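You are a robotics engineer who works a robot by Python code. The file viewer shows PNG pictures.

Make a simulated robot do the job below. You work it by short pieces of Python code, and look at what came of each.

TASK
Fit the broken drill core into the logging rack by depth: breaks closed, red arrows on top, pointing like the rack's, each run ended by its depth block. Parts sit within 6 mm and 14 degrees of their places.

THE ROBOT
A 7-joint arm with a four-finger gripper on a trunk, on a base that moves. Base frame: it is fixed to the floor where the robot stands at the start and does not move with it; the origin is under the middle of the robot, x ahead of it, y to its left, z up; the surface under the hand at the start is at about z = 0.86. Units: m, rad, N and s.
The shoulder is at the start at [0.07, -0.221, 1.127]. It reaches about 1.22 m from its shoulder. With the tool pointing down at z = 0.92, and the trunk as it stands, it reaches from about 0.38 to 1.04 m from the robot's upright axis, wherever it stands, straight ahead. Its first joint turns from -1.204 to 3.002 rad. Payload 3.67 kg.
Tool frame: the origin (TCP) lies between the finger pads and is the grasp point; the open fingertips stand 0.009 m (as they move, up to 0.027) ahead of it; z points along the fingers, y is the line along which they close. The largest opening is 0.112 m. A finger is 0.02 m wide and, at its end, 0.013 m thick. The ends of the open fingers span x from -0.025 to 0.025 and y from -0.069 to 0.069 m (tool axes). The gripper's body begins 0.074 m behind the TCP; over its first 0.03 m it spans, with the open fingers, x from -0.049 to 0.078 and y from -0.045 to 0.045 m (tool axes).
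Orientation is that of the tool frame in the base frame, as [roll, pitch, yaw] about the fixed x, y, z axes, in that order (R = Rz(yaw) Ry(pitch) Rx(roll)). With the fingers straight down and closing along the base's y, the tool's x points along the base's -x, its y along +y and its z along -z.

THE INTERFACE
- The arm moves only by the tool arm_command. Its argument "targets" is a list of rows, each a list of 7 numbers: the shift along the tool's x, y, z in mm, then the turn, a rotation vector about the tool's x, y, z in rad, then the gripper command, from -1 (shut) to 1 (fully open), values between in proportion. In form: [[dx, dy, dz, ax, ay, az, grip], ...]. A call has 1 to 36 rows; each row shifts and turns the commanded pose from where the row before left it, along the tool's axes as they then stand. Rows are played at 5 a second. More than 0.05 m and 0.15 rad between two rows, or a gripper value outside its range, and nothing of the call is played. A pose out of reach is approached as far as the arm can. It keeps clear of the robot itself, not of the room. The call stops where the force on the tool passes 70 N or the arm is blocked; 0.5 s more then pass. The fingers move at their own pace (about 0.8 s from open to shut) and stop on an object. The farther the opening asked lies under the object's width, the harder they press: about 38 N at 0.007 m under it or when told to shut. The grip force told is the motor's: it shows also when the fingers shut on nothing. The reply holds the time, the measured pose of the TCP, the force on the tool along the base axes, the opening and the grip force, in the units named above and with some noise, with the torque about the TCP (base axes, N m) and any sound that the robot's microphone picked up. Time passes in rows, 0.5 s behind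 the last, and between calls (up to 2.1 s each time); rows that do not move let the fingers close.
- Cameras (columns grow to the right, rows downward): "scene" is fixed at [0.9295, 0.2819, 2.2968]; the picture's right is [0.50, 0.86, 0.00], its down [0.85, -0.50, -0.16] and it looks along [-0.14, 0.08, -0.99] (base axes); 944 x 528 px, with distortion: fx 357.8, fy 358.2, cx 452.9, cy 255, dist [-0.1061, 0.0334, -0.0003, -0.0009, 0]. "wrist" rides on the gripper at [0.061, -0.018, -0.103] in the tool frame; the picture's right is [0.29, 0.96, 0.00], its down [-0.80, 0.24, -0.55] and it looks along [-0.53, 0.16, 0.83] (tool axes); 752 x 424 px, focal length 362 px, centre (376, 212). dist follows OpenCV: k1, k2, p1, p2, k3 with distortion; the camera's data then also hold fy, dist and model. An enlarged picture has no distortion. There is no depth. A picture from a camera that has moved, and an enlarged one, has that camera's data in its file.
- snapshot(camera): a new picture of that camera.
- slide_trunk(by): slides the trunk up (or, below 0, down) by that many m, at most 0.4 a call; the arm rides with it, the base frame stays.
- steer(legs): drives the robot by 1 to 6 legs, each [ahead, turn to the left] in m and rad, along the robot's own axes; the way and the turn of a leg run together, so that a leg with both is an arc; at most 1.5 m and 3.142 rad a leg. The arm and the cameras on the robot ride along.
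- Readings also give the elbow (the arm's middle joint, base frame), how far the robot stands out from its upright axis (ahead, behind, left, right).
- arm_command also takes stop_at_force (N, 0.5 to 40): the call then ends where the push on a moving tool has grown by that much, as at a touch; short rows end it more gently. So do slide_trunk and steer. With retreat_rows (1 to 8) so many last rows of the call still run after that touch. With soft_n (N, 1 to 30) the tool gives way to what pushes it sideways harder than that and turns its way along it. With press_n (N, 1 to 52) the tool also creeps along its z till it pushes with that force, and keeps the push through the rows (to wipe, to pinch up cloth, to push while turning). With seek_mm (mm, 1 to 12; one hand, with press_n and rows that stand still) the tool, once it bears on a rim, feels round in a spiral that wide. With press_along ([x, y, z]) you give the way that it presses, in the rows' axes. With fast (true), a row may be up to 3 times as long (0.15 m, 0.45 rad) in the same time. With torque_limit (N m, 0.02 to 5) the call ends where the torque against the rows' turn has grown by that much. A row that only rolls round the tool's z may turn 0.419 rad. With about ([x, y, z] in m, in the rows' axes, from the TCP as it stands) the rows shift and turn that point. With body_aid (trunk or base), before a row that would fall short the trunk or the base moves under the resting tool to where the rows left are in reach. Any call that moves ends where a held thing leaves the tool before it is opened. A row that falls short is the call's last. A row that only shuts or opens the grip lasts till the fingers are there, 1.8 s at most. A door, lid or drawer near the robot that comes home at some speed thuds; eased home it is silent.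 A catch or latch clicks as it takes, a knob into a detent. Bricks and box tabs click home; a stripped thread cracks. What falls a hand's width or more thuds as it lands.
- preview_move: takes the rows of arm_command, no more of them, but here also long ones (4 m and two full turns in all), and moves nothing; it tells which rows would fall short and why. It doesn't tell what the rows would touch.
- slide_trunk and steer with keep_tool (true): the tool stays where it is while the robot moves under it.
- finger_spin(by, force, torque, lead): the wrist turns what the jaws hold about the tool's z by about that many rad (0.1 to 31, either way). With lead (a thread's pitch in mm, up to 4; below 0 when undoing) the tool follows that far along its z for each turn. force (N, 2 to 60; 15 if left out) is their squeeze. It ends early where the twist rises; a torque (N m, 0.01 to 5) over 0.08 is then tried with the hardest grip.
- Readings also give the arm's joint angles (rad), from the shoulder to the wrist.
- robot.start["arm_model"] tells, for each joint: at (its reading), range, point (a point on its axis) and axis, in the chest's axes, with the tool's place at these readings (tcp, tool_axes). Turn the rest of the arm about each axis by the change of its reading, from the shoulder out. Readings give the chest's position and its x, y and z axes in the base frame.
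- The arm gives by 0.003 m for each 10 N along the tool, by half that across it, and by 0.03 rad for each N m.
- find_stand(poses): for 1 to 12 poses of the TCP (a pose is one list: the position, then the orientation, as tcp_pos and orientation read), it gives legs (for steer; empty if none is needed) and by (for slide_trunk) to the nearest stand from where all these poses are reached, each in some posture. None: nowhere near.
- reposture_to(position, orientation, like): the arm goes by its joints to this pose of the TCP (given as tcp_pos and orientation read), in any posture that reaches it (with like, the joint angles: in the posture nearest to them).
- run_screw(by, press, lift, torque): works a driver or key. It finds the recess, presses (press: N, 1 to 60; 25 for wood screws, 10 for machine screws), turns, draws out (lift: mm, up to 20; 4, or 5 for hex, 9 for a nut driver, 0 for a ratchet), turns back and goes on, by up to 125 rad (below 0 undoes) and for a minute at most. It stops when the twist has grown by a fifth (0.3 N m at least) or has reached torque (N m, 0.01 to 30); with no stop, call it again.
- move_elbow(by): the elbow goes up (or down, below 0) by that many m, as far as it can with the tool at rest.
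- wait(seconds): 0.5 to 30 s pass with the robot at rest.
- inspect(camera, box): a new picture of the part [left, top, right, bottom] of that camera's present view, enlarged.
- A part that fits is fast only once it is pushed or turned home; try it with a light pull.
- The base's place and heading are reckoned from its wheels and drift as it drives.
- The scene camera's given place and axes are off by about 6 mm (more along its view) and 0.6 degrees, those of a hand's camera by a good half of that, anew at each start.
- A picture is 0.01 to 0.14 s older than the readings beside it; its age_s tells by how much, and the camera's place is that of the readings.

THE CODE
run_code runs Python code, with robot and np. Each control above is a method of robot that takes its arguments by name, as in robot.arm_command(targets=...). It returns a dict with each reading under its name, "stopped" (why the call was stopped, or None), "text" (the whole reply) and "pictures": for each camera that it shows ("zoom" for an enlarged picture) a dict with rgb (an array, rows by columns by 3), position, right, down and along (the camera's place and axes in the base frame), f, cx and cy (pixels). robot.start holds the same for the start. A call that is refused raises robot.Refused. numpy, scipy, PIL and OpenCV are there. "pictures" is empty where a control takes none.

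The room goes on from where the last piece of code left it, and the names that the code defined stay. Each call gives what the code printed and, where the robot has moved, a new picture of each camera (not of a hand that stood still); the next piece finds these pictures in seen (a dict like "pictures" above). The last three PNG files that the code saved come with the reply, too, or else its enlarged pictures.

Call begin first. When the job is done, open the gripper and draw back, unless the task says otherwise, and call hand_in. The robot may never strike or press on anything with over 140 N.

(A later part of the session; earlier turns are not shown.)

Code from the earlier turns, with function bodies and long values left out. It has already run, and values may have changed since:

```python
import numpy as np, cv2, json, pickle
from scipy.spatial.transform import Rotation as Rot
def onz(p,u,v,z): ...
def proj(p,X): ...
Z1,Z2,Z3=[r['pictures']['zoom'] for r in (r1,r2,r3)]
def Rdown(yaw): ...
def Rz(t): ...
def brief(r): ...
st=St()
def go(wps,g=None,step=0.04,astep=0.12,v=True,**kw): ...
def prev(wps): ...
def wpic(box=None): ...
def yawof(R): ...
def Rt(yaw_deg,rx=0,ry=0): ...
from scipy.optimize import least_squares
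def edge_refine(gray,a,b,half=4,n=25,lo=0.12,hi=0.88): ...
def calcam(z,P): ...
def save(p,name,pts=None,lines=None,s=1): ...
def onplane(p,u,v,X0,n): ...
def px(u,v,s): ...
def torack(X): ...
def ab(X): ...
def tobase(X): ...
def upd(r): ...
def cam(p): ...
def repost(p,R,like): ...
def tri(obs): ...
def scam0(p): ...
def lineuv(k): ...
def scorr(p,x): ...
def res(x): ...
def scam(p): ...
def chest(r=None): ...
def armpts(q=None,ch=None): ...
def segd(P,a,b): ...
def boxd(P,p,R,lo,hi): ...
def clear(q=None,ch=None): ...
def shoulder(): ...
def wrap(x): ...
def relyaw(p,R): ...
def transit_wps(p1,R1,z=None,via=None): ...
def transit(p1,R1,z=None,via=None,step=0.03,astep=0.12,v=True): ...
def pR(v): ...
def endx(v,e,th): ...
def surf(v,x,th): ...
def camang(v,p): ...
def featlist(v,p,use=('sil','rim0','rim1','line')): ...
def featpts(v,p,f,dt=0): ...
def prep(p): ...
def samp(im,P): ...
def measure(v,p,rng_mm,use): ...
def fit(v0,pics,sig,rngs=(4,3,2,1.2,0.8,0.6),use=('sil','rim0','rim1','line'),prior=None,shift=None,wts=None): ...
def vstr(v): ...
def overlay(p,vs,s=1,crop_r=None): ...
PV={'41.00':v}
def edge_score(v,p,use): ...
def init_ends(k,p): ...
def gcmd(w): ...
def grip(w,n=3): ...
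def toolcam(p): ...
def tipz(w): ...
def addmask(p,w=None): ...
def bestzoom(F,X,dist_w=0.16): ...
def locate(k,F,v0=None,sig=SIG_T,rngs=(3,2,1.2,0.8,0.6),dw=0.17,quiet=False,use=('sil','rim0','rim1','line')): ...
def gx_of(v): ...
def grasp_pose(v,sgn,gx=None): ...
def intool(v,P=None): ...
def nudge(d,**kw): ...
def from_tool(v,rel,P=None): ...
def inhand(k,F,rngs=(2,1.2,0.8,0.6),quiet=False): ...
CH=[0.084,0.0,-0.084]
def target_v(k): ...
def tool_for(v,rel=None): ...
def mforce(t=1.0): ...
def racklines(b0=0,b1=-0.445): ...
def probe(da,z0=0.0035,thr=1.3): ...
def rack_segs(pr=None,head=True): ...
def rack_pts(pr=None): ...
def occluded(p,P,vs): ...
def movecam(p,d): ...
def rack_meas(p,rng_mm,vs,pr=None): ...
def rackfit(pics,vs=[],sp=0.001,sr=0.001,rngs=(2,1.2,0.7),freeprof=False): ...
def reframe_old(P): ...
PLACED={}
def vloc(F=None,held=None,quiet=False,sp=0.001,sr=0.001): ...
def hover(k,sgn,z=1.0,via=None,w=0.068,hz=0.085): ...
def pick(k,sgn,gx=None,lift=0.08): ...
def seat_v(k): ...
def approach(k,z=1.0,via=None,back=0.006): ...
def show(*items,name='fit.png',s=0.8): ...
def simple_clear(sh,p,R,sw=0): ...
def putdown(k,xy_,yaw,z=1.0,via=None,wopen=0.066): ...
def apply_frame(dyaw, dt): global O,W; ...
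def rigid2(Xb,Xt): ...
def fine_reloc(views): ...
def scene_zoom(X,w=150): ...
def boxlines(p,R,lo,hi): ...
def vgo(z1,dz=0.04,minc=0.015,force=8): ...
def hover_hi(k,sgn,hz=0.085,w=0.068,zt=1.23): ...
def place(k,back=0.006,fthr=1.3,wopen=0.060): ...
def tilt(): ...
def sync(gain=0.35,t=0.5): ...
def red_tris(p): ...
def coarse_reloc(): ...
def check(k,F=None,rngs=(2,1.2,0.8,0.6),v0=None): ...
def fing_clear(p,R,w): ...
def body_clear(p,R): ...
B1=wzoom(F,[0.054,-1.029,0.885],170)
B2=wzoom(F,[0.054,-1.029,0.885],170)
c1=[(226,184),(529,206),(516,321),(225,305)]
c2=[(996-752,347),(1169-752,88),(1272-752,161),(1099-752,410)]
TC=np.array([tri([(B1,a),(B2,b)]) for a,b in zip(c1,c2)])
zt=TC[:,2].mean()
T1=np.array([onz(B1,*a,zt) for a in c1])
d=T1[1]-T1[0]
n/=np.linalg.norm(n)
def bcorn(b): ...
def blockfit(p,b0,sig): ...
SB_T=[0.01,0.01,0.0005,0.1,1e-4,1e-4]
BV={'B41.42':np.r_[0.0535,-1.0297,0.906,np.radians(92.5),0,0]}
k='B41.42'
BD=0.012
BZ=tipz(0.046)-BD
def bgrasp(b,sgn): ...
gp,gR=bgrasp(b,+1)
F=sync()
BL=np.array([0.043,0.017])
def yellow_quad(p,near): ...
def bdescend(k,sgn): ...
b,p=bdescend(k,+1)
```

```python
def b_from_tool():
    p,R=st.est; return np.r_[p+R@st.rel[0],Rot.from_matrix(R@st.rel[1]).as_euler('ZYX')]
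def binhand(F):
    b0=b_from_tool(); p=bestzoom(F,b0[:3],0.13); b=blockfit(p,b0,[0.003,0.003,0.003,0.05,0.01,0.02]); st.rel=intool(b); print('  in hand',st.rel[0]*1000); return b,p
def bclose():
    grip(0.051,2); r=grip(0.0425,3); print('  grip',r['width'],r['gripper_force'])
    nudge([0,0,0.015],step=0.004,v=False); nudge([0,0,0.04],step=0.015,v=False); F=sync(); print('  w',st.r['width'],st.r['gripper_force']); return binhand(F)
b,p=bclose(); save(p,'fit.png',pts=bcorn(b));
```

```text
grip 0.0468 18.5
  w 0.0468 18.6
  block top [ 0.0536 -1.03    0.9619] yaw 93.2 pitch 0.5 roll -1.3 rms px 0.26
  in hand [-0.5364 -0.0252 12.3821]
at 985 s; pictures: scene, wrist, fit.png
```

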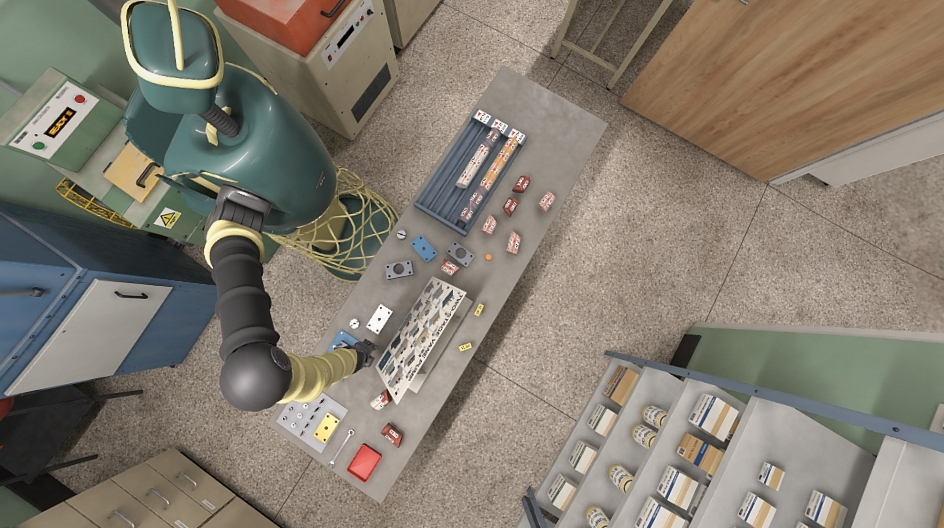

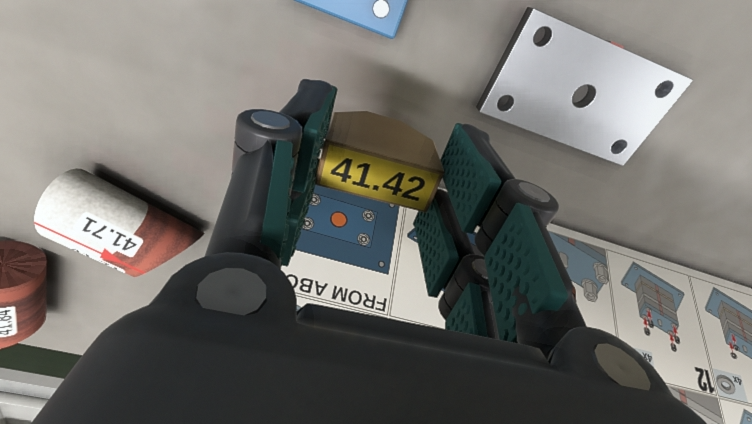

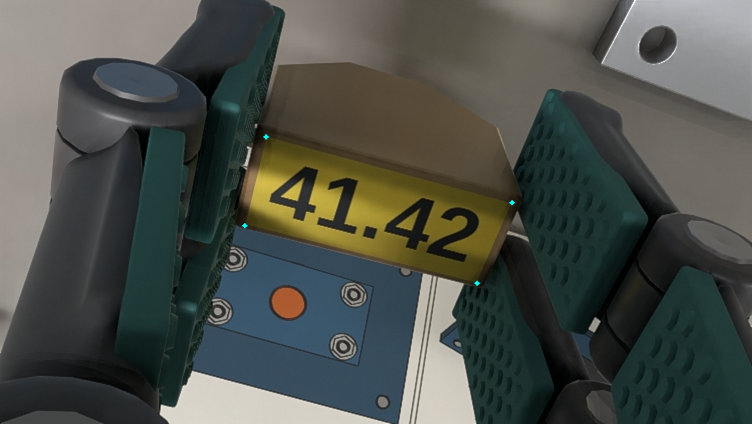

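```python
BTOP=0.9178
def square_rel():
    R=st.rel[1]; z=np.array([0,0,-1.]); x=R[:,0]-z*(R[:,0]@z); x/=np.linalg.norm(x); st.rel=(st.rel[0],np.stack([x,np.cross(z,x),z],1))
def btool(i,bb,yaw):
    R=Rz(yaw)@st.rel[1].T; return np.array([CH[i],bb,BTOP])-R@st.rel[0],R
def heldblock_occ():
    b=b_from_tool(); return np.r_[b[:3]-[0,0,0.023],b[3]+np.pi/2,0,0,0.0,0,0,0,0,0.032]
def bvloc(F,quiet=False):
    PLACED['_tmp']=heldblock_occ()
    try: return vloc(F,None,quiet)
    finally: del PLACED['_tmp']
square_rel(); tp,tR=btool(0,-0.4307,0.0); print(tp,np.degrees(yawof(tR)))
transit(tp+[0,0,0.06],tR,z=1.10,v=False); F=sync(); keep=st.rel; binhand(F); st.rel=(st.rel[0],keep[1])
P=bvloc(F); Fc=calcam(F,P); print('vis',(P[0]-tp)*1000)
save(Fc,'fit.png',lines=racklines(-0.40,-0.4447)+[[[-0.125,-0.4447,0.8977],[0.125,-0.4447,0.8977]],surf(PLACED['41.35'],endx(PLACED['41.35'],1,np.linspace(-1.5,1.5,20)),np.linspace(-1.5,1.5,20))],s=1.6);
```

```text
[ 0.084  -0.4302  0.9302] 90.02414623151721
  block top [ 0.0828 -0.4317  0.976 ] yaw 0.7 pitch -0.5 roll -0.1 rms px 0.35
  in hand [-1.0692  0.1902 13.4605]
  vloc shift mm [ 0.5268 -0.842  -0.3669] rot mrad [-0.1101 -0.3116 -0.0067] [(85, 103)]
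vis [-0.93   -1.2547 58.8826]
at 995 s; pictures: scene, wrist, fit.png
```

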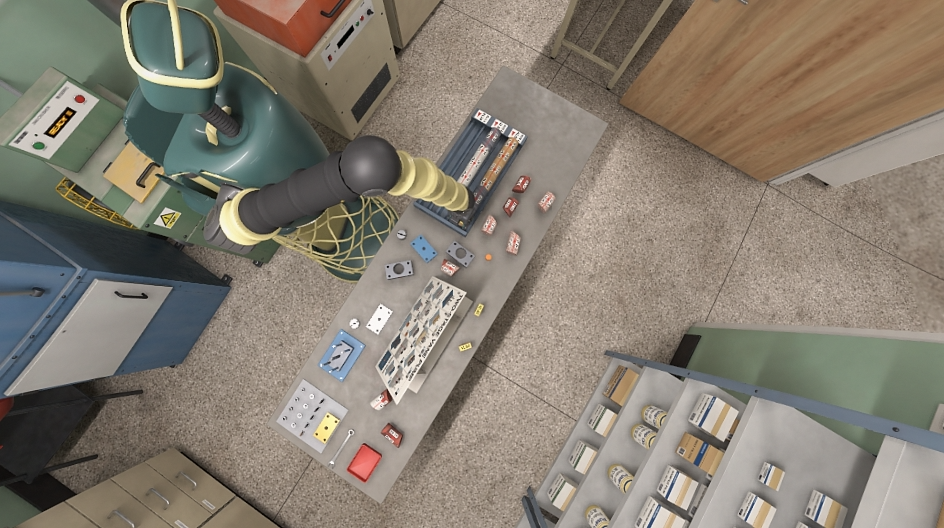

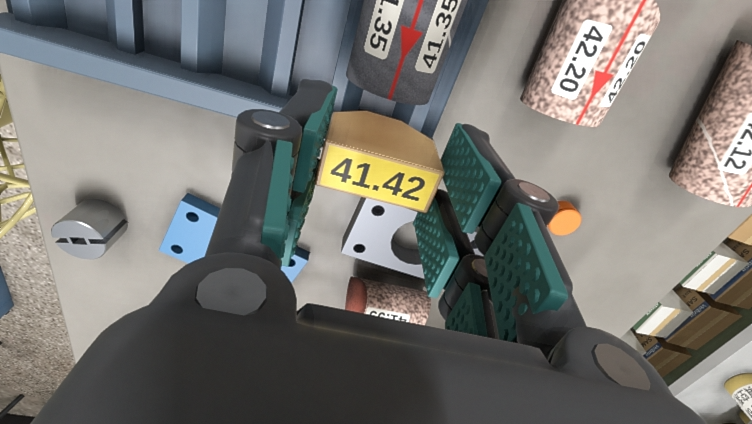

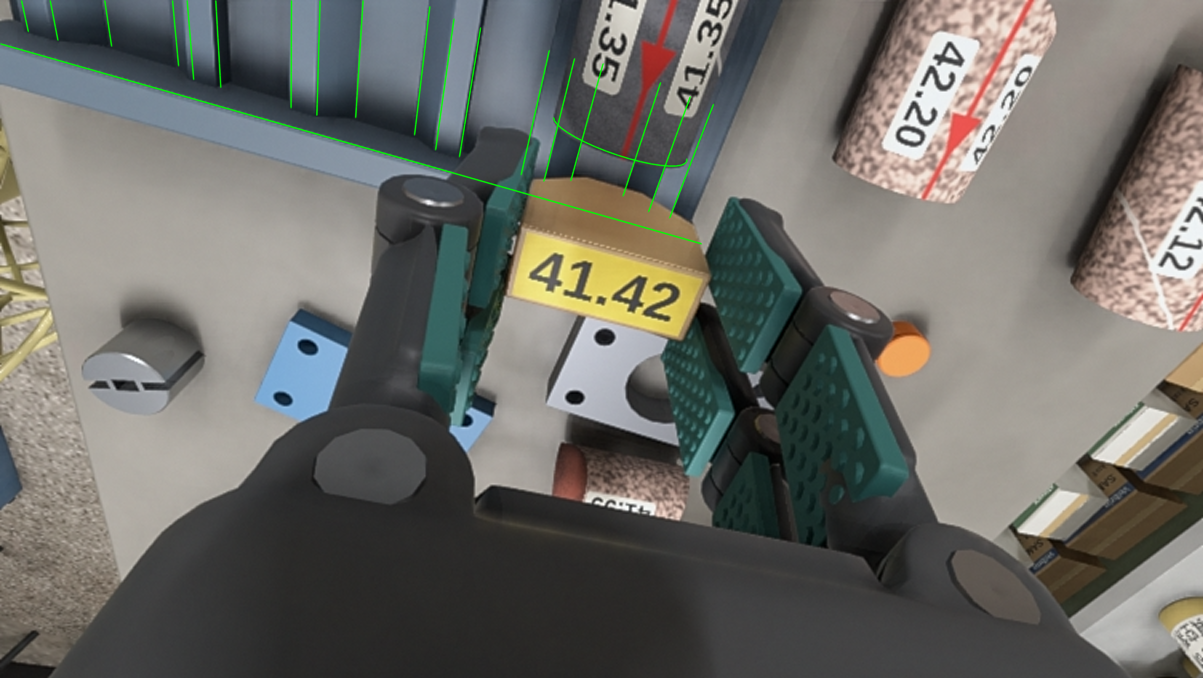

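```python
st.rel=(np.array([-0.0008,0.0001,0.013]),st.rel[1])
def bplace(i,yaw,bend):
    bmid=(bend-0.4447)/2; tp,tR=btool(i,bmid,yaw)
    F=sync(); P=bvloc(F,True); e=P[0]-st.cmd[0]
    r=go([(tp+[0,0,0.052]-e,tR)],step=0.004,v=False)
    for h in (0.03,0.004):
        r=go([(tp+[0,0,h]-e,tR)],step=0.003,stop_at_force=3,v=False)
        if r['stopped']: raise RuntimeError(r['text'])
        F=sync(0); P=bvloc(F,True); e=P[0]-st.cmd[0]; print('  vis',(P[0]-tp)*1000)
    f0=mforce(1.5); tp,tR=btool(i,bend-0.0098,yaw)
    nudge(tp+[0,-0.002,0.0012]-P[0],step=0.001,v=False); log=[]
    for n in range(12):
        f=mforce(1.0)-f0; log.append(np.round(f,1).tolist())
        if f[1]<-0.9: break
        nudge([0,0.0005,0.0003*(f[2]>1.2)],v=False)
    P=bvloc(calcam(wpic(),st.cmd),True); print('  touch',n,log[-3:],'vis',(P[0]-tp)*1000); log=[]
    for n in range(12):
        nudge([0,-0.0003*(f[1]<-0.8),-0.0005],v=False); f=mforce(0.5)-f0; log.append(np.round(f,1).tolist())
        if f[2]>1.2+0.6*abs(f[1]): break
    print('  down',log)
    grip(0.050,3); grip(0.060,2); nudge([0,0,0.02],step=0.004,v=False); nudge([0,0,0.03],step=0.015,v=False)
    F=sync(); b0=np.r_[CH[i],bend-0.0098,BTOP,yaw,0,0]; PLACED['B%d'%i]=np.r_[b0[:2],0.895,np.pi/2,0,0,0,0,0,0,0,0.032]
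    P=vloc(F,None,True); st.est=P; F=calcam(F,P); p=bestzoom(F,b0[:3],0.13); b=blockfit(p,b0,[0.005,0.005,0.001,0.1,0.01,0.02]); print('  BLOCK off mm',(b[:3]-[CH[i],-0.43,BTOP])*1000); return b,p
b,p=bplace(0,0.0,-0.4167); BV[k]=b; save(p,'fit.png',pts=bcorn(b));
```

```text
vis [-0.0553  0.6594 29.683 ]
  vis [-0.2369  0.3167  3.2472]
  touch 7 [[-0.2, 0.1, 0.2], [-0.3, -0.2, 0.5], [0.3, -2.4, 0.8]] vis [0.9276 0.3329 1.1412]
  down [[0.2, -3.1, 1.8], [-0.3, -1.1, 0.6], [0.5, 0.3, 3.2]]
  block top [ 0.0845 -0.4266  0.9177] yaw 0.2 pitch -0.4 roll -0.2 rms px 0.34
  BLOCK off mm [ 0.4788  3.3831 -0.1309]
at 1023 s; pictures: scene, wrist, fit.png
```

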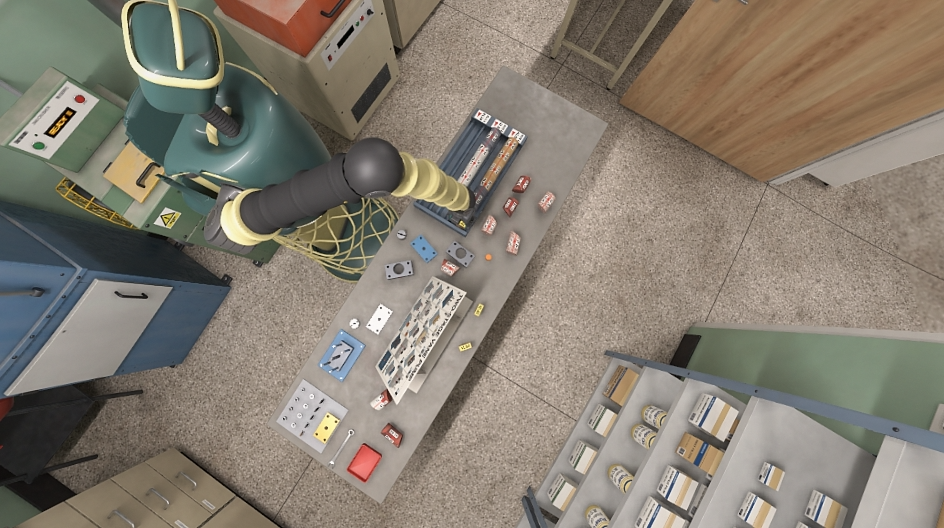

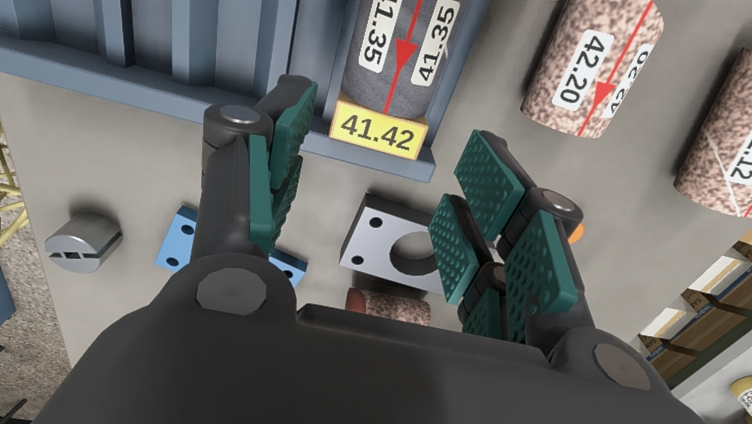

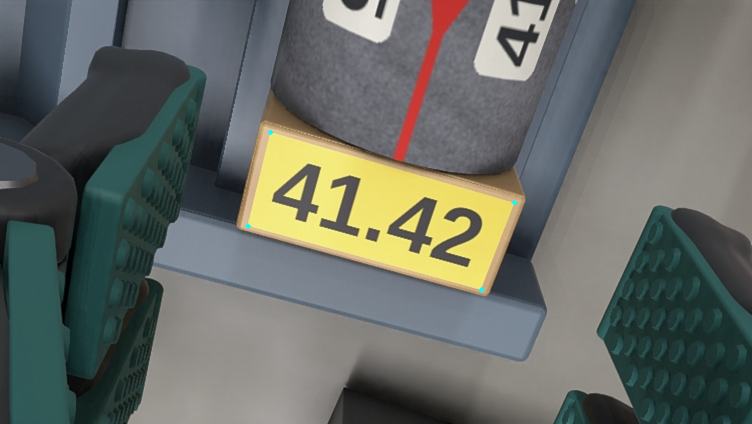

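```python
k='41.71'
a1=hover_hi(k,-1,w=0.064); brief(st.r); print('tilt',tilt())
gp,gR=grasp_pose(PV[k],-1); print('fing',min(fing_clear(gp+[0,0,h],gR,0.064) for h in np.arange(0,0.3,0.01)),'body',min(body_clear(gp+[0,0,h],gR) for h in np.arange(0,0.3,0.01)))
t=target_v(k); print(prev(transit_wps(t[:3]+[0,0,0.017],Rt(90),1.23))); show(a1,s=1)
```

```text
!dev [-0.7532  4.517   2.9288] tilt 0.14
  clearance [138, 106, 77, 53, 44, 38, 32] {'upper': 0.525, 'fore': 0.083, 'wrist': 0.046, 'body': 0.032} elbow [-0.2156 -1.3554  1.3809]
  !dev [-0.8182 -3.7067 -2.6759] tilt 0.23
  41.71 c [ 0.1894 -1.1681  0.883 ] yaw 71.1 pitch 0.0 roll 0.1 sil-1:23/24 sil1:24/24 rim0:68/68 rim1:31/31 line0:19/19
  moved from scene estimate [-0.5738  0.2137 -0.5595]
t=1053.2 stopped: None | ab [ 0.1889 -1.1662  0.9827] F [ 0.  -0.4  0. ] w 0.0641 gf 0.1 | q [ 2.347  1.559  0.421  1.822 -1.662 -1.211 -0.716] cz 1.391
tilt 0.2349812410619941
fing 0.04293768526609287 body 0.024288207541988863
would fall short: row 6 (row 6: the arm would meet the robot's body; short by 0.165 m and 0.0 rad; another posture of the arm reaches the last pose; with body_aid the robot looks for a place from which the rows are in reach)
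at 1053 s; pictures: scene, wrist, fit.png
```

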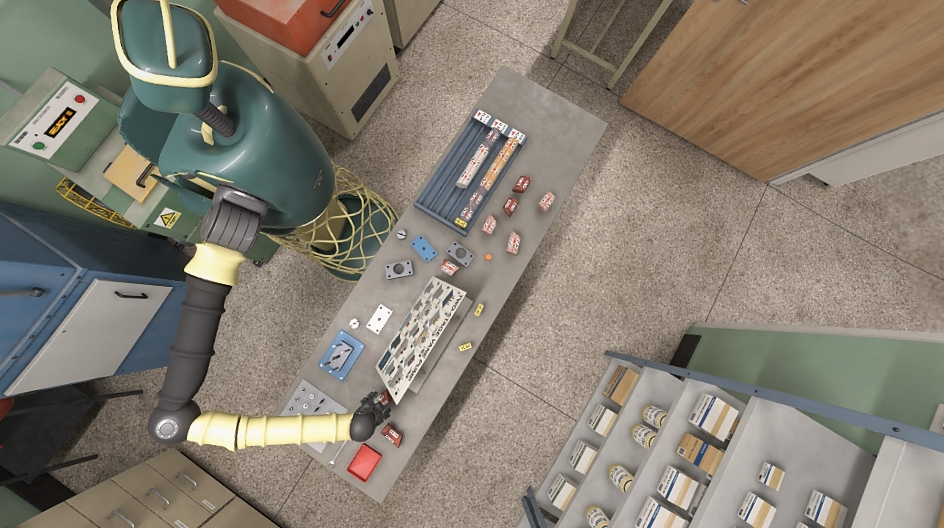

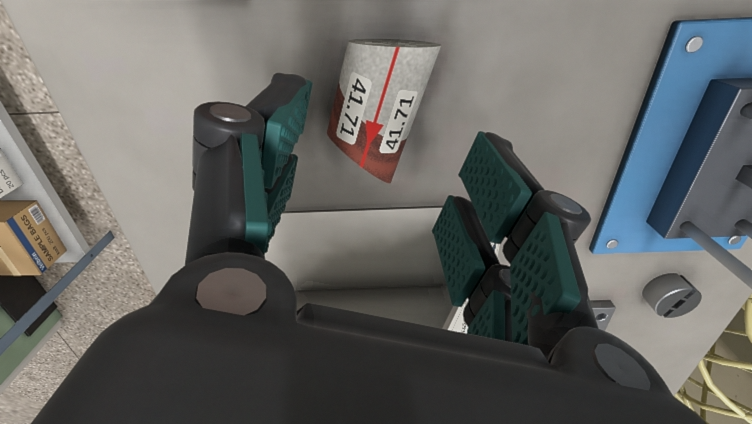

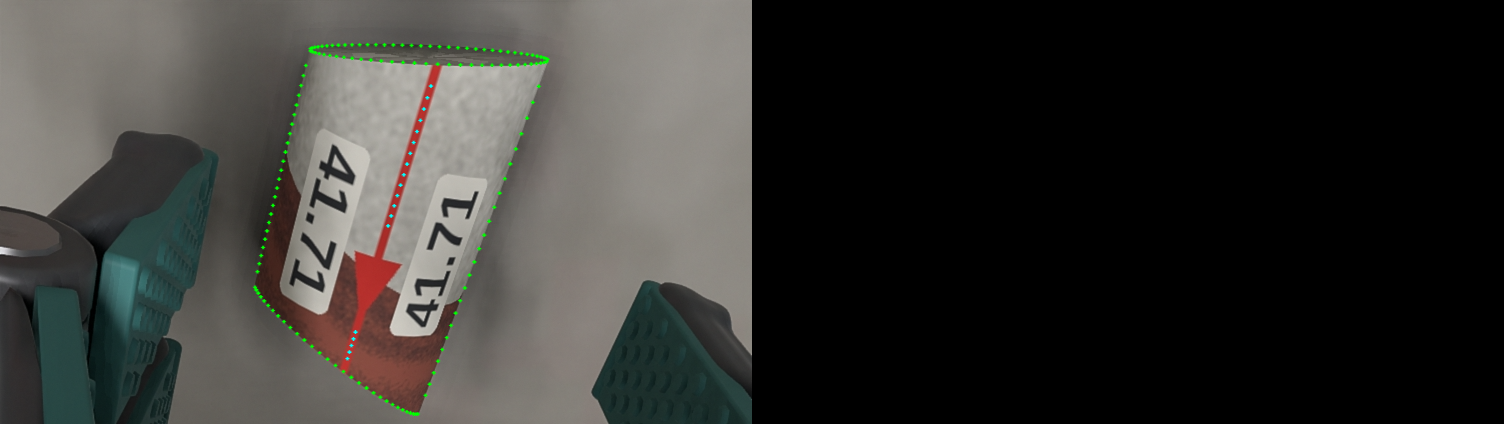

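```python
r=upd(robot.move_elbow(by=0.2)); brief(r); print(clear(),tilt(),ab(r['elbow'])); F=sync(); F=sync(); v,p=locate(k,F); PV[k]=v
gp,gR=grasp_pose(PV[k],-1); go([(gp+[0,0,0.08],gR)],step=0.005,v=False); vgo(gp[2]+0.045,0.02,minc=0.012); print(tilt())
F=sync(0.7); v,p=locate(k,F); PV[k]=v
a2=pick(k,-1); print(clear(),tilt(),ab(st.r['elbow'])); vgo(1.23,0.06,minc=0.012); show(a2,s=1)
```

```text
t=1056.0 stopped: None | ab [ 0.1887 -1.1698  0.9829] F [-0.7  0.2  0.6] w 0.0641 gf 0.0 | q [ 2.522  1.038 -0.223  1.813 -1.18  -0.648 -0.831] cz 1.393
{'upper': np.float64(0.527), 'fore': np.float64(0.084), 'wrist': np.float64(0.049), 'body': np.float64(0.035)} 0.17425777308769377 [-0.1018 -1.255   1.5829]
  41.71 c [ 0.1901 -1.1687  0.883 ] yaw 71.2 pitch 0.0 roll 0.1 sil-1:23/24 sil1:24/24 rim0:59/68 rim1:31/31 line0:19/19
  clearance [31, 27] {'upper': 0.502, 'fore': 0.064, 'wrist': 0.041, 'body': 0.027} elbow [-0.0807 -1.2523  1.5602]
0.05405271424568205
  41.71 c [ 0.1898 -1.1685  0.8829] yaw 71.1 pitch 0.0 roll -0.0 sil-1:24/24 sil1:23/24 rim0:60/69 rim1:31/31 line0:19/19
  41.71 c [ 0.1894 -1.1687  0.8835] yaw 71.2 pitch 0.0 roll 0.2 sil-1:23/24 sil1:24/24 rim0:67/69 rim1:26/26 line0:19/19
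  in tool [ 1.2402  0.8323 16.283 ]
  grip 0.0476 33.1
  load [0.55, 0.49, -4.39] w 0.0476
  41.71 c [ 0.1897 -1.1695  0.9621] yaw 71.1 pitch -0.1 roll -0.3 sil1:5/6 rim0:64/65 rim1:20/20 line0:19/19
  in hand mm [ 0.5747 -0.1866 17.2905] yaw,pitch,roll [-179.8273    0.0894   -0.3621]
{'upper': np.float64(0.524), 'fore': np.float64(0.082), 'wrist': np.float64(0.047), 'body': np.float64(0.033)} 0.11300479451680295 [-0.1011 -1.2519  1.5787]
  clearance [43, 51, 84, 127, 175] {'upper': 0.614, 'fore': 0.299, 'wrist': 0.211, 'body': 0.175} elbow [-0.168  -1.1245  1.7764]
at 1086 s; pictures: scene, wrist, fit.png
```

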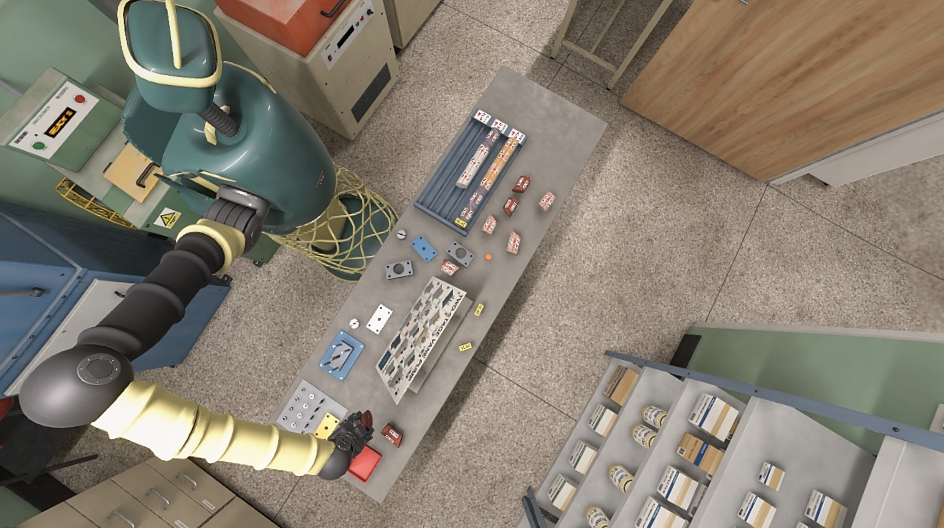

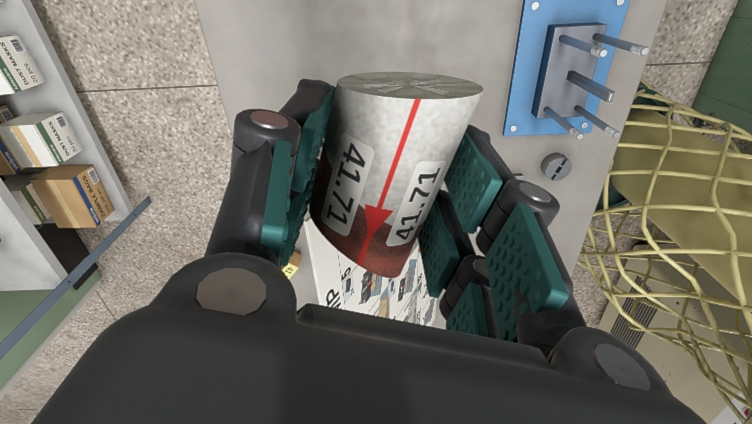

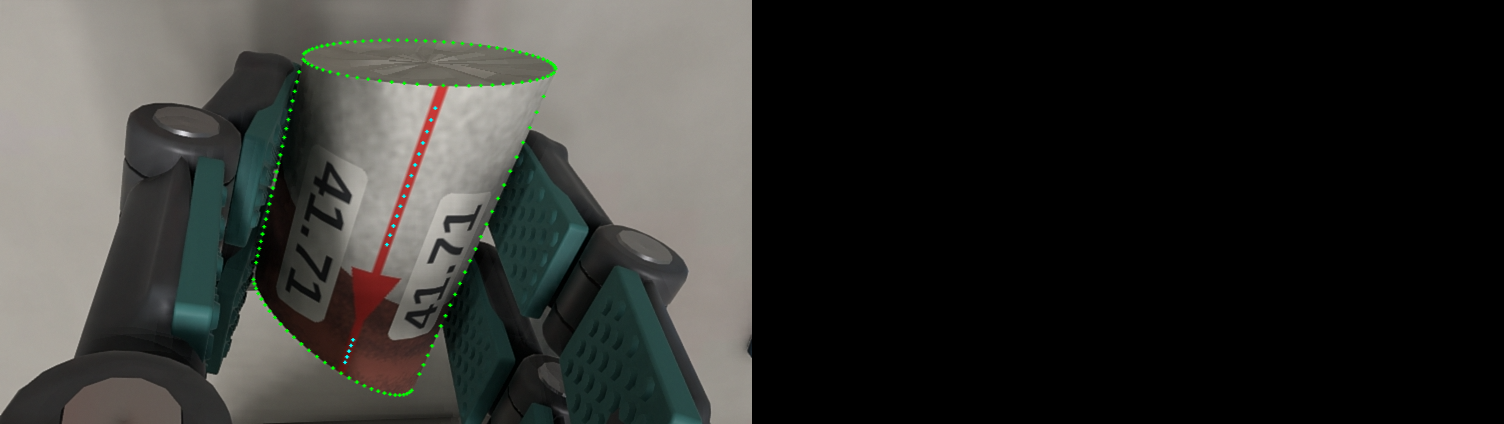

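```python
t=PV[k].copy(); t[:6]=0.315,-0.53,0.8836,np.radians(90),0,0; tp,tR=tool_for(t)
transit(np.r_[tp[:2],1.23],tR,z=1.23,v=False); sync(); vgo(tp[2]+0.05,0.05,minc=0.025); print(tilt())
a3=putdown(k,(0.315,-0.53),np.radians(90),z=st.cmd[0][2]); brief(st.r); print(clear()); show(a3,s=1)
```

```text
!dev [ 0.3999 -0.1681  3.3946] tilt 0.03
  clearance [132, 89, 56, 50, 50, 54] {'upper': 0.4, 'fore': 0.109, 'wrist': 0.104, 'body': 0.054} elbow [ 0.077  -0.6966  1.5524]
0.03340888961629682
  down 4 [-0.4915 -0.8714  4.48  ]
  41.71 c [ 0.3148 -0.5298  0.8835] yaw 90.2 pitch 0.0 roll 0.3 sil-1:24/24 sil1:23/24 rim0:61/68 rim1:31/31 line0:19/19
t=1122.4 stopped: None | ab [ 0.3127 -0.5278  0.9658] F [0.3 0.6 0. ] w 0.066 gf 0.1 | q [ 2.012 -0.059  0.223  1.452 -0.309 -0.593 -0.911] cz 1.377
{'upper': np.float64(0.413), 'fore': np.float64(0.115), 'wrist': np.float64(0.103), 'body': np.float64(0.049)}
at 1122 s; pictures: scene, wrist, fit.png
```

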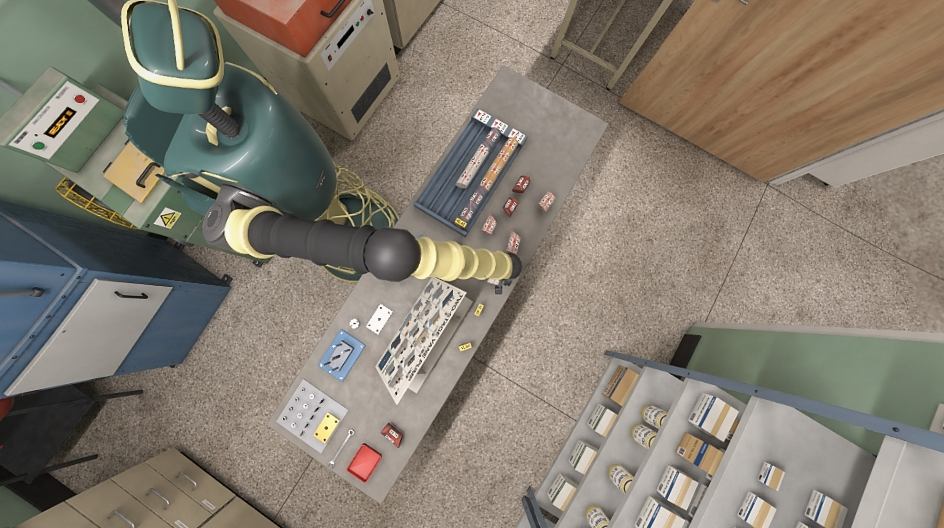

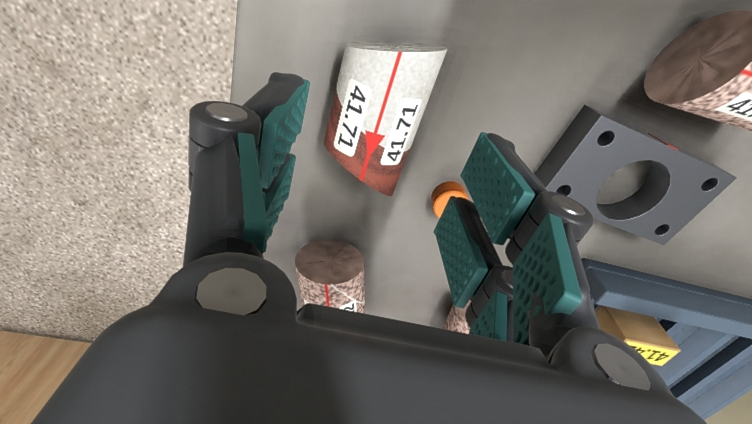

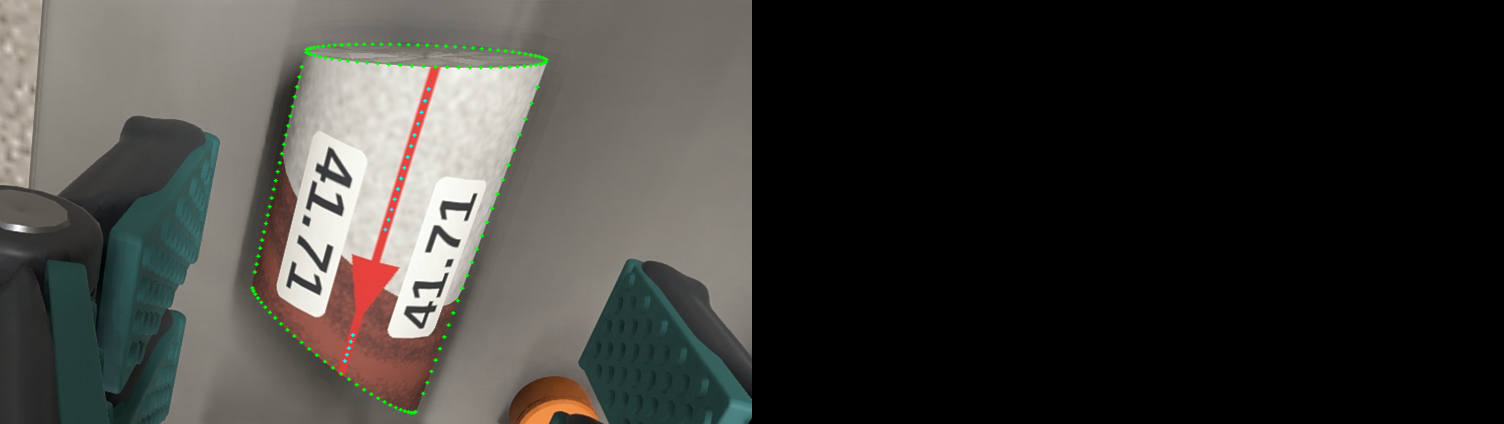

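```python
a1=hover(k,+1,z=1.05); print(clear()); a2=pick(k,+1); a3=approach(k,z=1.02); print(clear(),ab(st.r['elbow'])); a4=place(k); brief(st.r); show(a2,a4)
```

```text
41.71 c [ 0.3157 -0.5289  0.8835] yaw 90.2 pitch 0.0 roll 0.6 sil-1:19/24 sil1:22/22 rim0:32/32 rim1:40/44 line0:19/19
  moved from scene estimate [ 0.8432  0.8576 -0.0956]
{'upper': np.float64(0.449), 'fore': np.float64(0.124), 'wrist': np.float64(0.102), 'body': np.float64(0.086)}
  41.71 c [ 0.3161 -0.5296  0.8834] yaw 90.2 pitch 0.0 roll 0.5 sil-1:24/24 sil1:15/18 rim0:17/17 rim1:46/50 line0:19/19
  in tool [-1.3327 -0.2563 16.6948]
  grip 0.0474 30.8
  load [0.01, -0.43, -4.07] w 0.0474
  41.71 c [ 0.3151 -0.53    0.9634] yaw 90.1 pitch -0.0 roll 1.0 sil-1:1/1 sil1:0/3 rim0:16/17 rim1:34/34 line0:19/19
  in hand mm [-0.3721 -0.4025 16.3037] yaw,pitch,roll [ 0.081  -0.0374  1.0864]
  in hand mm [-0.3933 -0.3476 16.4397] yaw,pitch,roll [-0.0143 -0.0066  1.0364]
{'upper': np.float64(0.465), 'fore': np.float64(0.351), 'wrist': np.float64(0.341), 'body': np.float64(0.272)} [ 0.0131 -0.5968  1.5939]
  vloc shift mm [0.5011 0.003  0.2761] rot mrad [ 0.0486 -0.3738  0.1054] [(129, 144)]
  vis [ 0.4668 -6.181   3.9955] f0 [ 0.0638  0.0569 -4.79  ]
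  touch after 8 steps [[-0.1, 0.0, 0.4], [0.0, -0.0, 0.2], [0.3, -1.9, 0.8]] vis [-0.029   1.9103  0.9924]
  down [[0.0, -2.5, 0.7], [0.5, -2.4, 1.1], [0.1, -1.0, 0.7], [0.8, -2.9, 3.8]]
  PLACED 41.71 off mm [-0.7307  2.3606 -0.5493] deg [0.008  0.3043 0.2954] sil-1:24/24 sil1:24/24 rim0:27/31 rim1:30/30 line0:19/19
t=1174.1 stopped: None | ab [ 0.0004 -0.3223  0.969 ] F [ 0.9 -0.4  0.9] w 0.0602 gf 0.1 | q [ 2.016 -0.215  0.712  1.77  -1.07  -0.621  0.19 ] cz 1.377
at 1174 s; pictures: scene, wrist, fit.png
```

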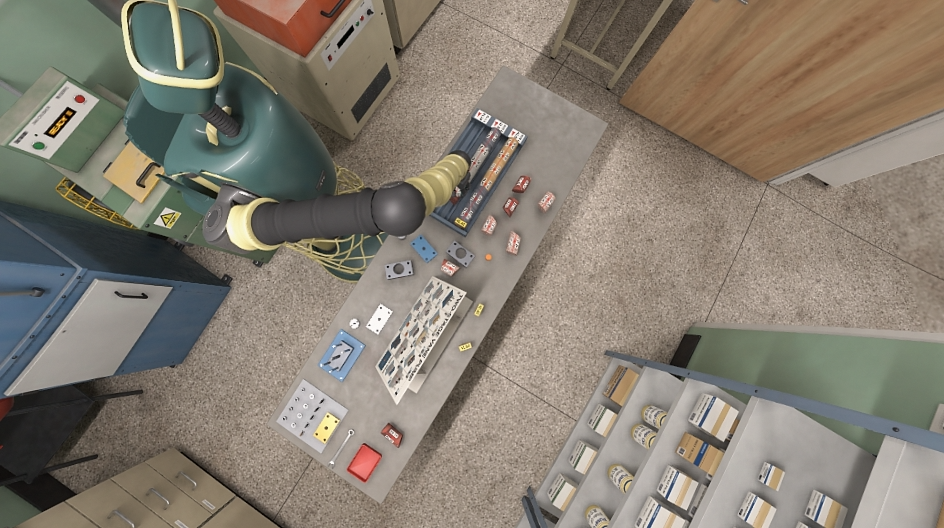

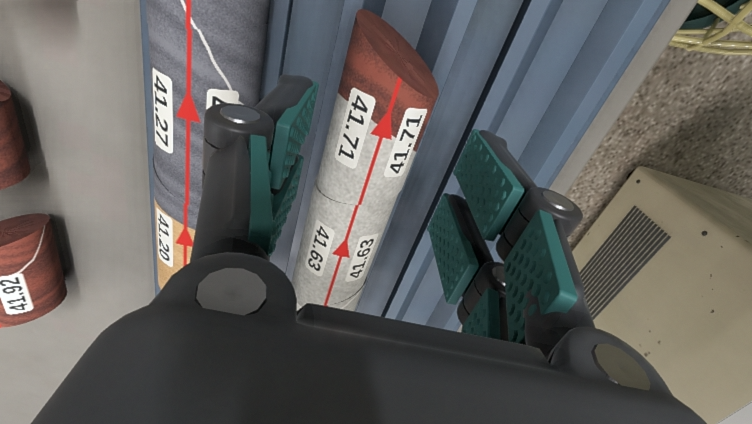

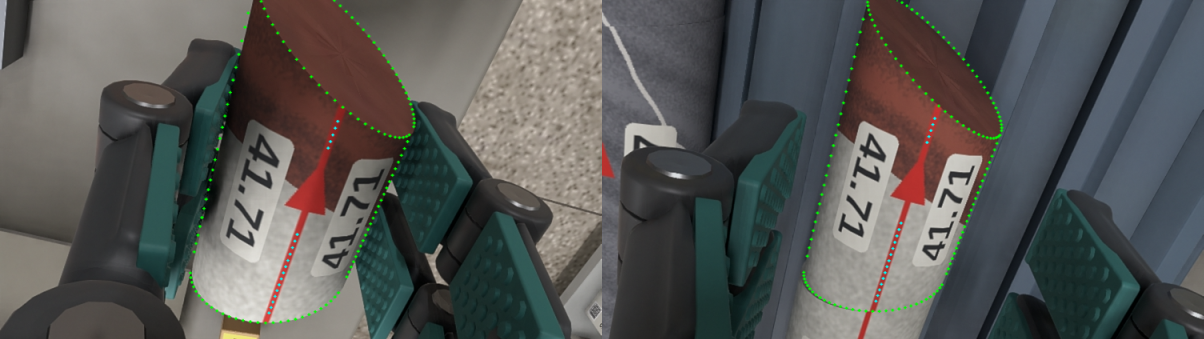

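```python
k='41.78'
gp,gR=grasp_pose(PV[k],+1); t=prev(transit_wps(gp,gR,1.0)); print(t)
if t.startswith('every'):
    a1=hover(k,+1); brief(st.r); a2=pick(k,+1); a3=approach(k); a4=place(k); brief(st.r); show(a2,a4)
```

```text
every row is in reach
  41.78 c [ 0.2157 -0.2549  0.8819] yaw 90.5 pitch 0.0 roll 0.3 sil-1:24/24 sil1:24/24 rim0:32/32 rim1:65/69 line0:19/19
  moved from scene estimate [ 1.3376  0.2695 -1.0434]
t=1182.7 stopped: None | ab [ 0.2153 -0.2471  0.9847] F [-0.4  0.2  0.4] w 0.0681 gf 0.0 | q [ 1.92  -0.328  0.494  1.171 -0.496 -0.815  2.641] cz 1.376
  41.78 c [ 0.2154 -0.2546  0.8825] yaw 90.6 pitch 0.0 roll 0.3 sil-1:24/24 sil1:23/23 rim0:18/18 rim1:66/68 line0:19/19
  in tool [-9.8153 -0.2103 16.5917]
  grip 0.0475 33.6
  load [0.4, -0.03, -3.73] w 0.0475
  41.78 c [ 0.2169 -0.255   0.9616] yaw 90.4 pitch -0.1 roll 0.3 sil-1:8/8 rim0:18/18 rim1:47/47 line0:19/19
  in hand mm [-10.0454   0.189   16.9991] yaw,pitch,roll [0.1866 0.0648 0.1735]
  in hand mm [-10.024    0.1839  17.0352] yaw,pitch,roll [0.1519 0.0812 0.1819]
  vloc shift mm [ 0.614   0.1057 -0.5305] rot mrad [ 0.0973 -0.2365 -0.128 ] [(70, 84)]
  vis [-1.2082 -7.306   4.2404] f0 [ 0.1173  0.0513 -3.86  ]
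  touch after 8 steps [[0.0, -0.2, 0.3], [0.3, 0.0, -0.4], [-0.3, -1.3, 0.0]] vis [0.7398 2.0047 0.9232]
  down [[-0.5, -1.2, 0.6], [-0.6, -0.8, 0.6], [-1.4, -0.8, 2.9]]
  PLACED 41.78 off mm [ 0.5125  2.086  -0.334 ] deg [-0.0569  0.2405  0.5634] sil-1:24/24 sil1:24/24 rim0:26/32 rim1:30/32 line0:19/19
t=1224.4 stopped: None | ab [ 0.0022 -0.394   0.9683] F [ 0.2 -0.1  0.5] w 0.06 gf 0.1 | q [ 1.95  -0.016  0.78   1.918 -1.384 -0.726  0.368] cz 1.377
at 1224 s; pictures: scene, wrist, fit.png
```

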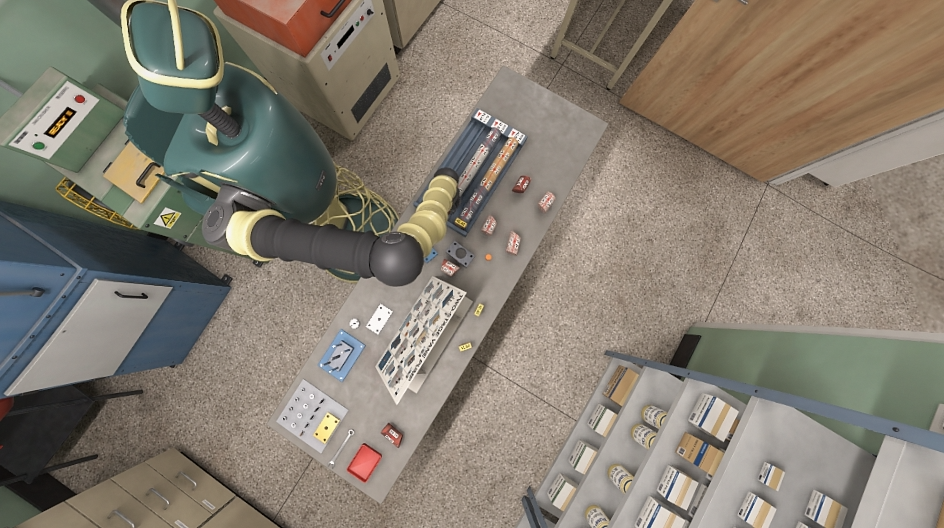

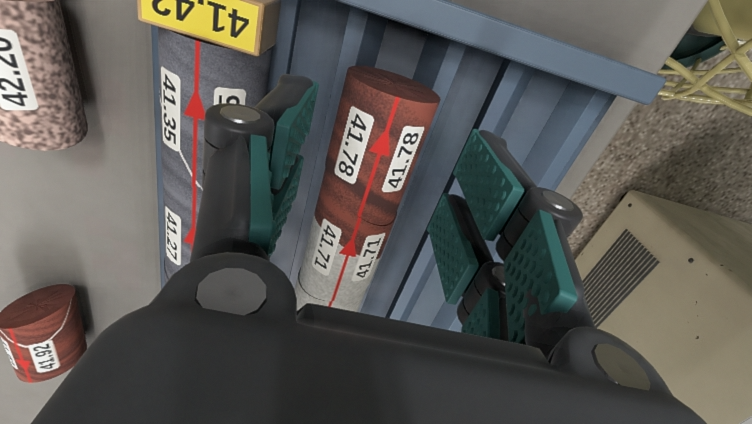

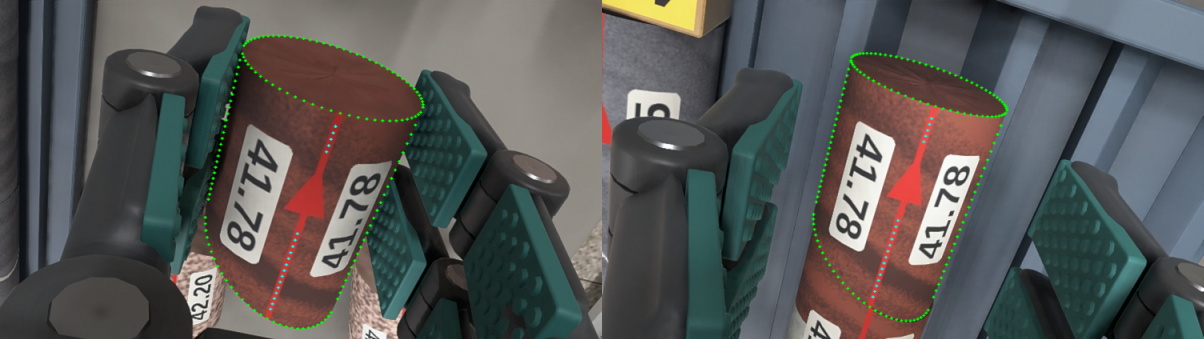

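```python
k='41.84'
a1=hover_hi(k,-1); brief(st.r); print('tilt',tilt())
if tilt()>0.12:
    r=upd(robot.move_elbow(by=0.15)); sync(); sync(); print('tilt',tilt(),clear(),ab(r['elbow']))
gp,gR=grasp_pose(PV[k],-1); go([(gp+[0,0,0.08],gR)],step=0.005,v=False); vgo(gp[2]+0.045,0.02); print('tilt',tilt()); show(a1,s=1)
```

```text
!dev [-2.8089  1.4131  0.8584] tilt 1.18
  clearance [176, 151, 132, 120, 117, 114, 114] {'upper': 0.479, 'fore': 0.151, 'wrist': 0.132, 'body': 0.114} elbow [-0.1333 -1.3127  1.4413]
  !dev [ 2.3567 -2.0964 -2.9266] tilt 0.94
  41.84 c [ 0.2914 -1.2559  0.8829] yaw -7.2 pitch -0.0 roll 0.3 sil-1:23/24 sil1:24/24 rim0:47/47 rim1:31/31 line0:19/19
  moved from scene estimate [-0.2879  0.5195 -0.7051]
t=1253.1 stopped: None | ab [ 0.2918 -1.2565  0.9839] F [ 0.6  0.3 -0.2] w 0.0679 gf 0.0 | q [ 2.264  1.318  0.361  1.489 -1.356 -1.063  0.396] cz 1.377
tilt 0.9363186899704665
  !dev [-0.9043  3.0717  0.7483] tilt 0.03
  !dev [-0.2809 -3.2255 -1.9997] tilt 0.15
tilt 0.1460758323926042 {'upper': np.float64(0.452), 'fore': np.float64(0.15), 'wrist': np.float64(0.131), 'body': np.float64(0.113)} [ 0.0178 -1.128   1.5809]
  clearance [110, 110] {'upper': 0.422, 'fore': 0.134, 'wrist': 0.128, 'body': 0.11} elbow [ 0.0283 -1.1293  1.5522]
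tilt 0.06405860221326846
at 1261 s; pictures: scene, wrist, fit.png
```

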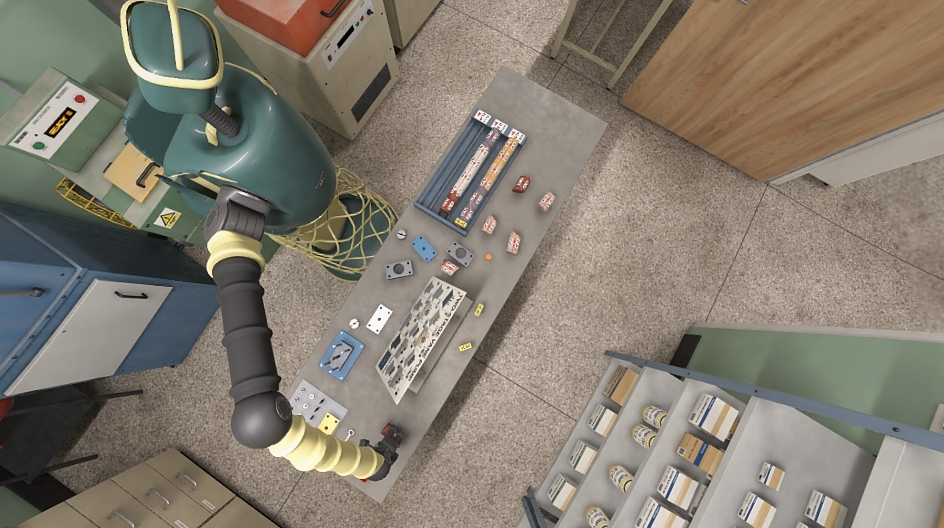

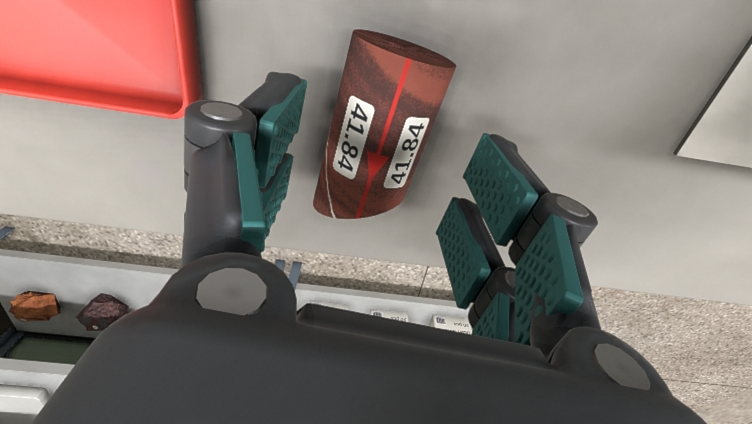

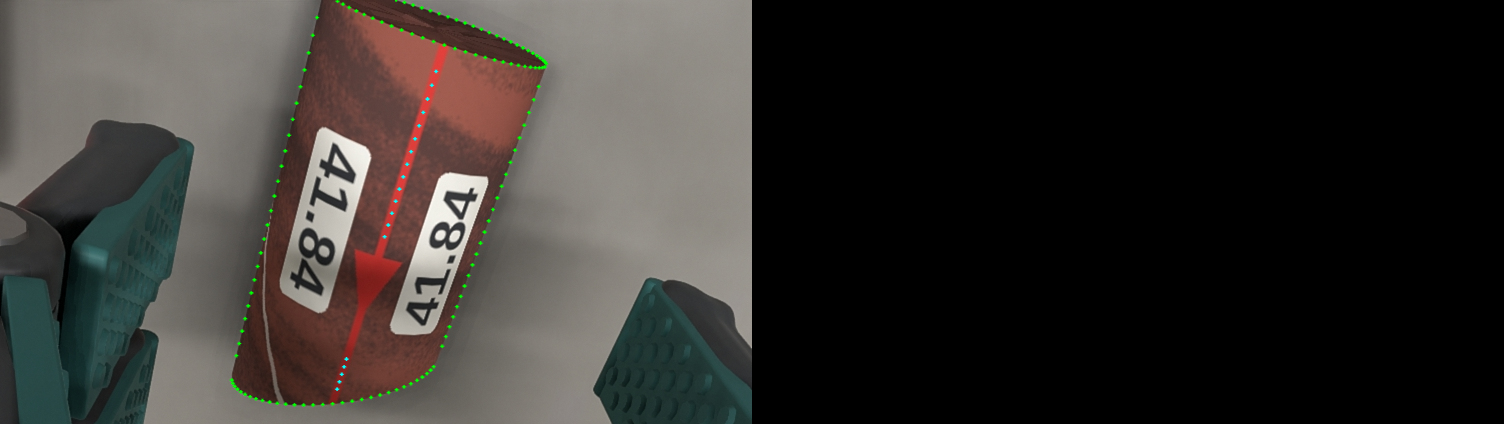

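```python
F=sync(0.7); v,p=locate(k,F); PV[k]=v
a2=pick(k,-1); print(clear(),tilt(),ab(st.r['elbow'])); vgo(1.23,0.09); print(tilt())
t=PV[k].copy(); t[:6]=0.215,-0.262,0.8836,np.radians(90),0,0; tp,tR=tool_for(t)
transit(np.r_[tp[:2],1.23],tR,z=1.23,v=False); sync(); vgo(tp[2]+0.05,0.1,minc=0.025); print(tilt())
a3=putdown(k,(0.215,-0.262),np.radians(90),z=st.cmd[0][2]); brief(st.r); print(clear()); show(a2,a3)
```

```text
41.84 c [ 0.2917 -1.2558  0.8827] yaw -7.2 pitch -0.0 roll 0.3 sil-1:23/24 sil1:24/24 rim0:50/50 rim1:31/31 line0:19/19
  41.84 c [ 0.2914 -1.2557  0.8835] yaw -7.2 pitch -0.0 roll 0.2 sil-1:18/19 sil1:24/24 rim0:52/52 rim1:18/18 line0:19/19
  in tool [ 0.9493  0.3886 17.3127]
  grip 0.047 33.5
  load [-0.18, -0.3, -4.94] w 0.047
  41.84 c [ 0.2916 -1.2564  0.9632] yaw -7.3 pitch 0.1 roll 0.0 sil-1:2/2 sil1:3/3 rim0:55/55 rim1:16/17 line0:19/19
  in hand mm [-0.4259 -0.1266 16.324 ] yaw,pitch,roll [179.9954  -0.1297  -0.0035]
{'upper': np.float64(0.448), 'fore': np.float64(0.149), 'wrist': np.float64(0.131), 'body': np.float64(0.113)} 0.18794345677699215 [ 0.0201 -1.1261  1.5783]
  clearance [114, 141, 201] {'upper': 0.576, 'fore': 0.326, 'wrist': 0.247, 'body': 0.201} elbow [-0.0682 -1.0872  1.7251]
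0.08203501581613658
  !dev [ 2.6215 -1.3338 -2.7439] tilt 0.04
  clearance [320, 310, 293] {'upper': 0.357, 'fore': 0.293, 'wrist': 0.353, 'body': 0.31} elbow [ 0.0463 -0.5869  1.4826]
0.040514227472354454
  down 5 [0.8644 0.5061 2.44  ]
  41.84 c [ 0.216  -0.2618  0.8839] yaw 90.1 pitch -0.0 roll 0.2 sil-1:23/24 sil1:24/24 rim0:48/48 rim1:31/31 line0:19/19
t=1321.1 stopped: None | ab [ 0.2157 -0.2617  0.964 ] F [-0.9  0.5  0.2] w 0.0661 gf 0.1 | q [ 1.883 -0.278  0.543  1.196 -0.618 -0.812 -0.429] cz 1.374
{'upper': np.float64(0.37), 'fore': np.float64(0.303), 'wrist': np.float64(0.355), 'body': np.float64(0.312)}
at 1321 s; pictures: scene, wrist, fit.png
```

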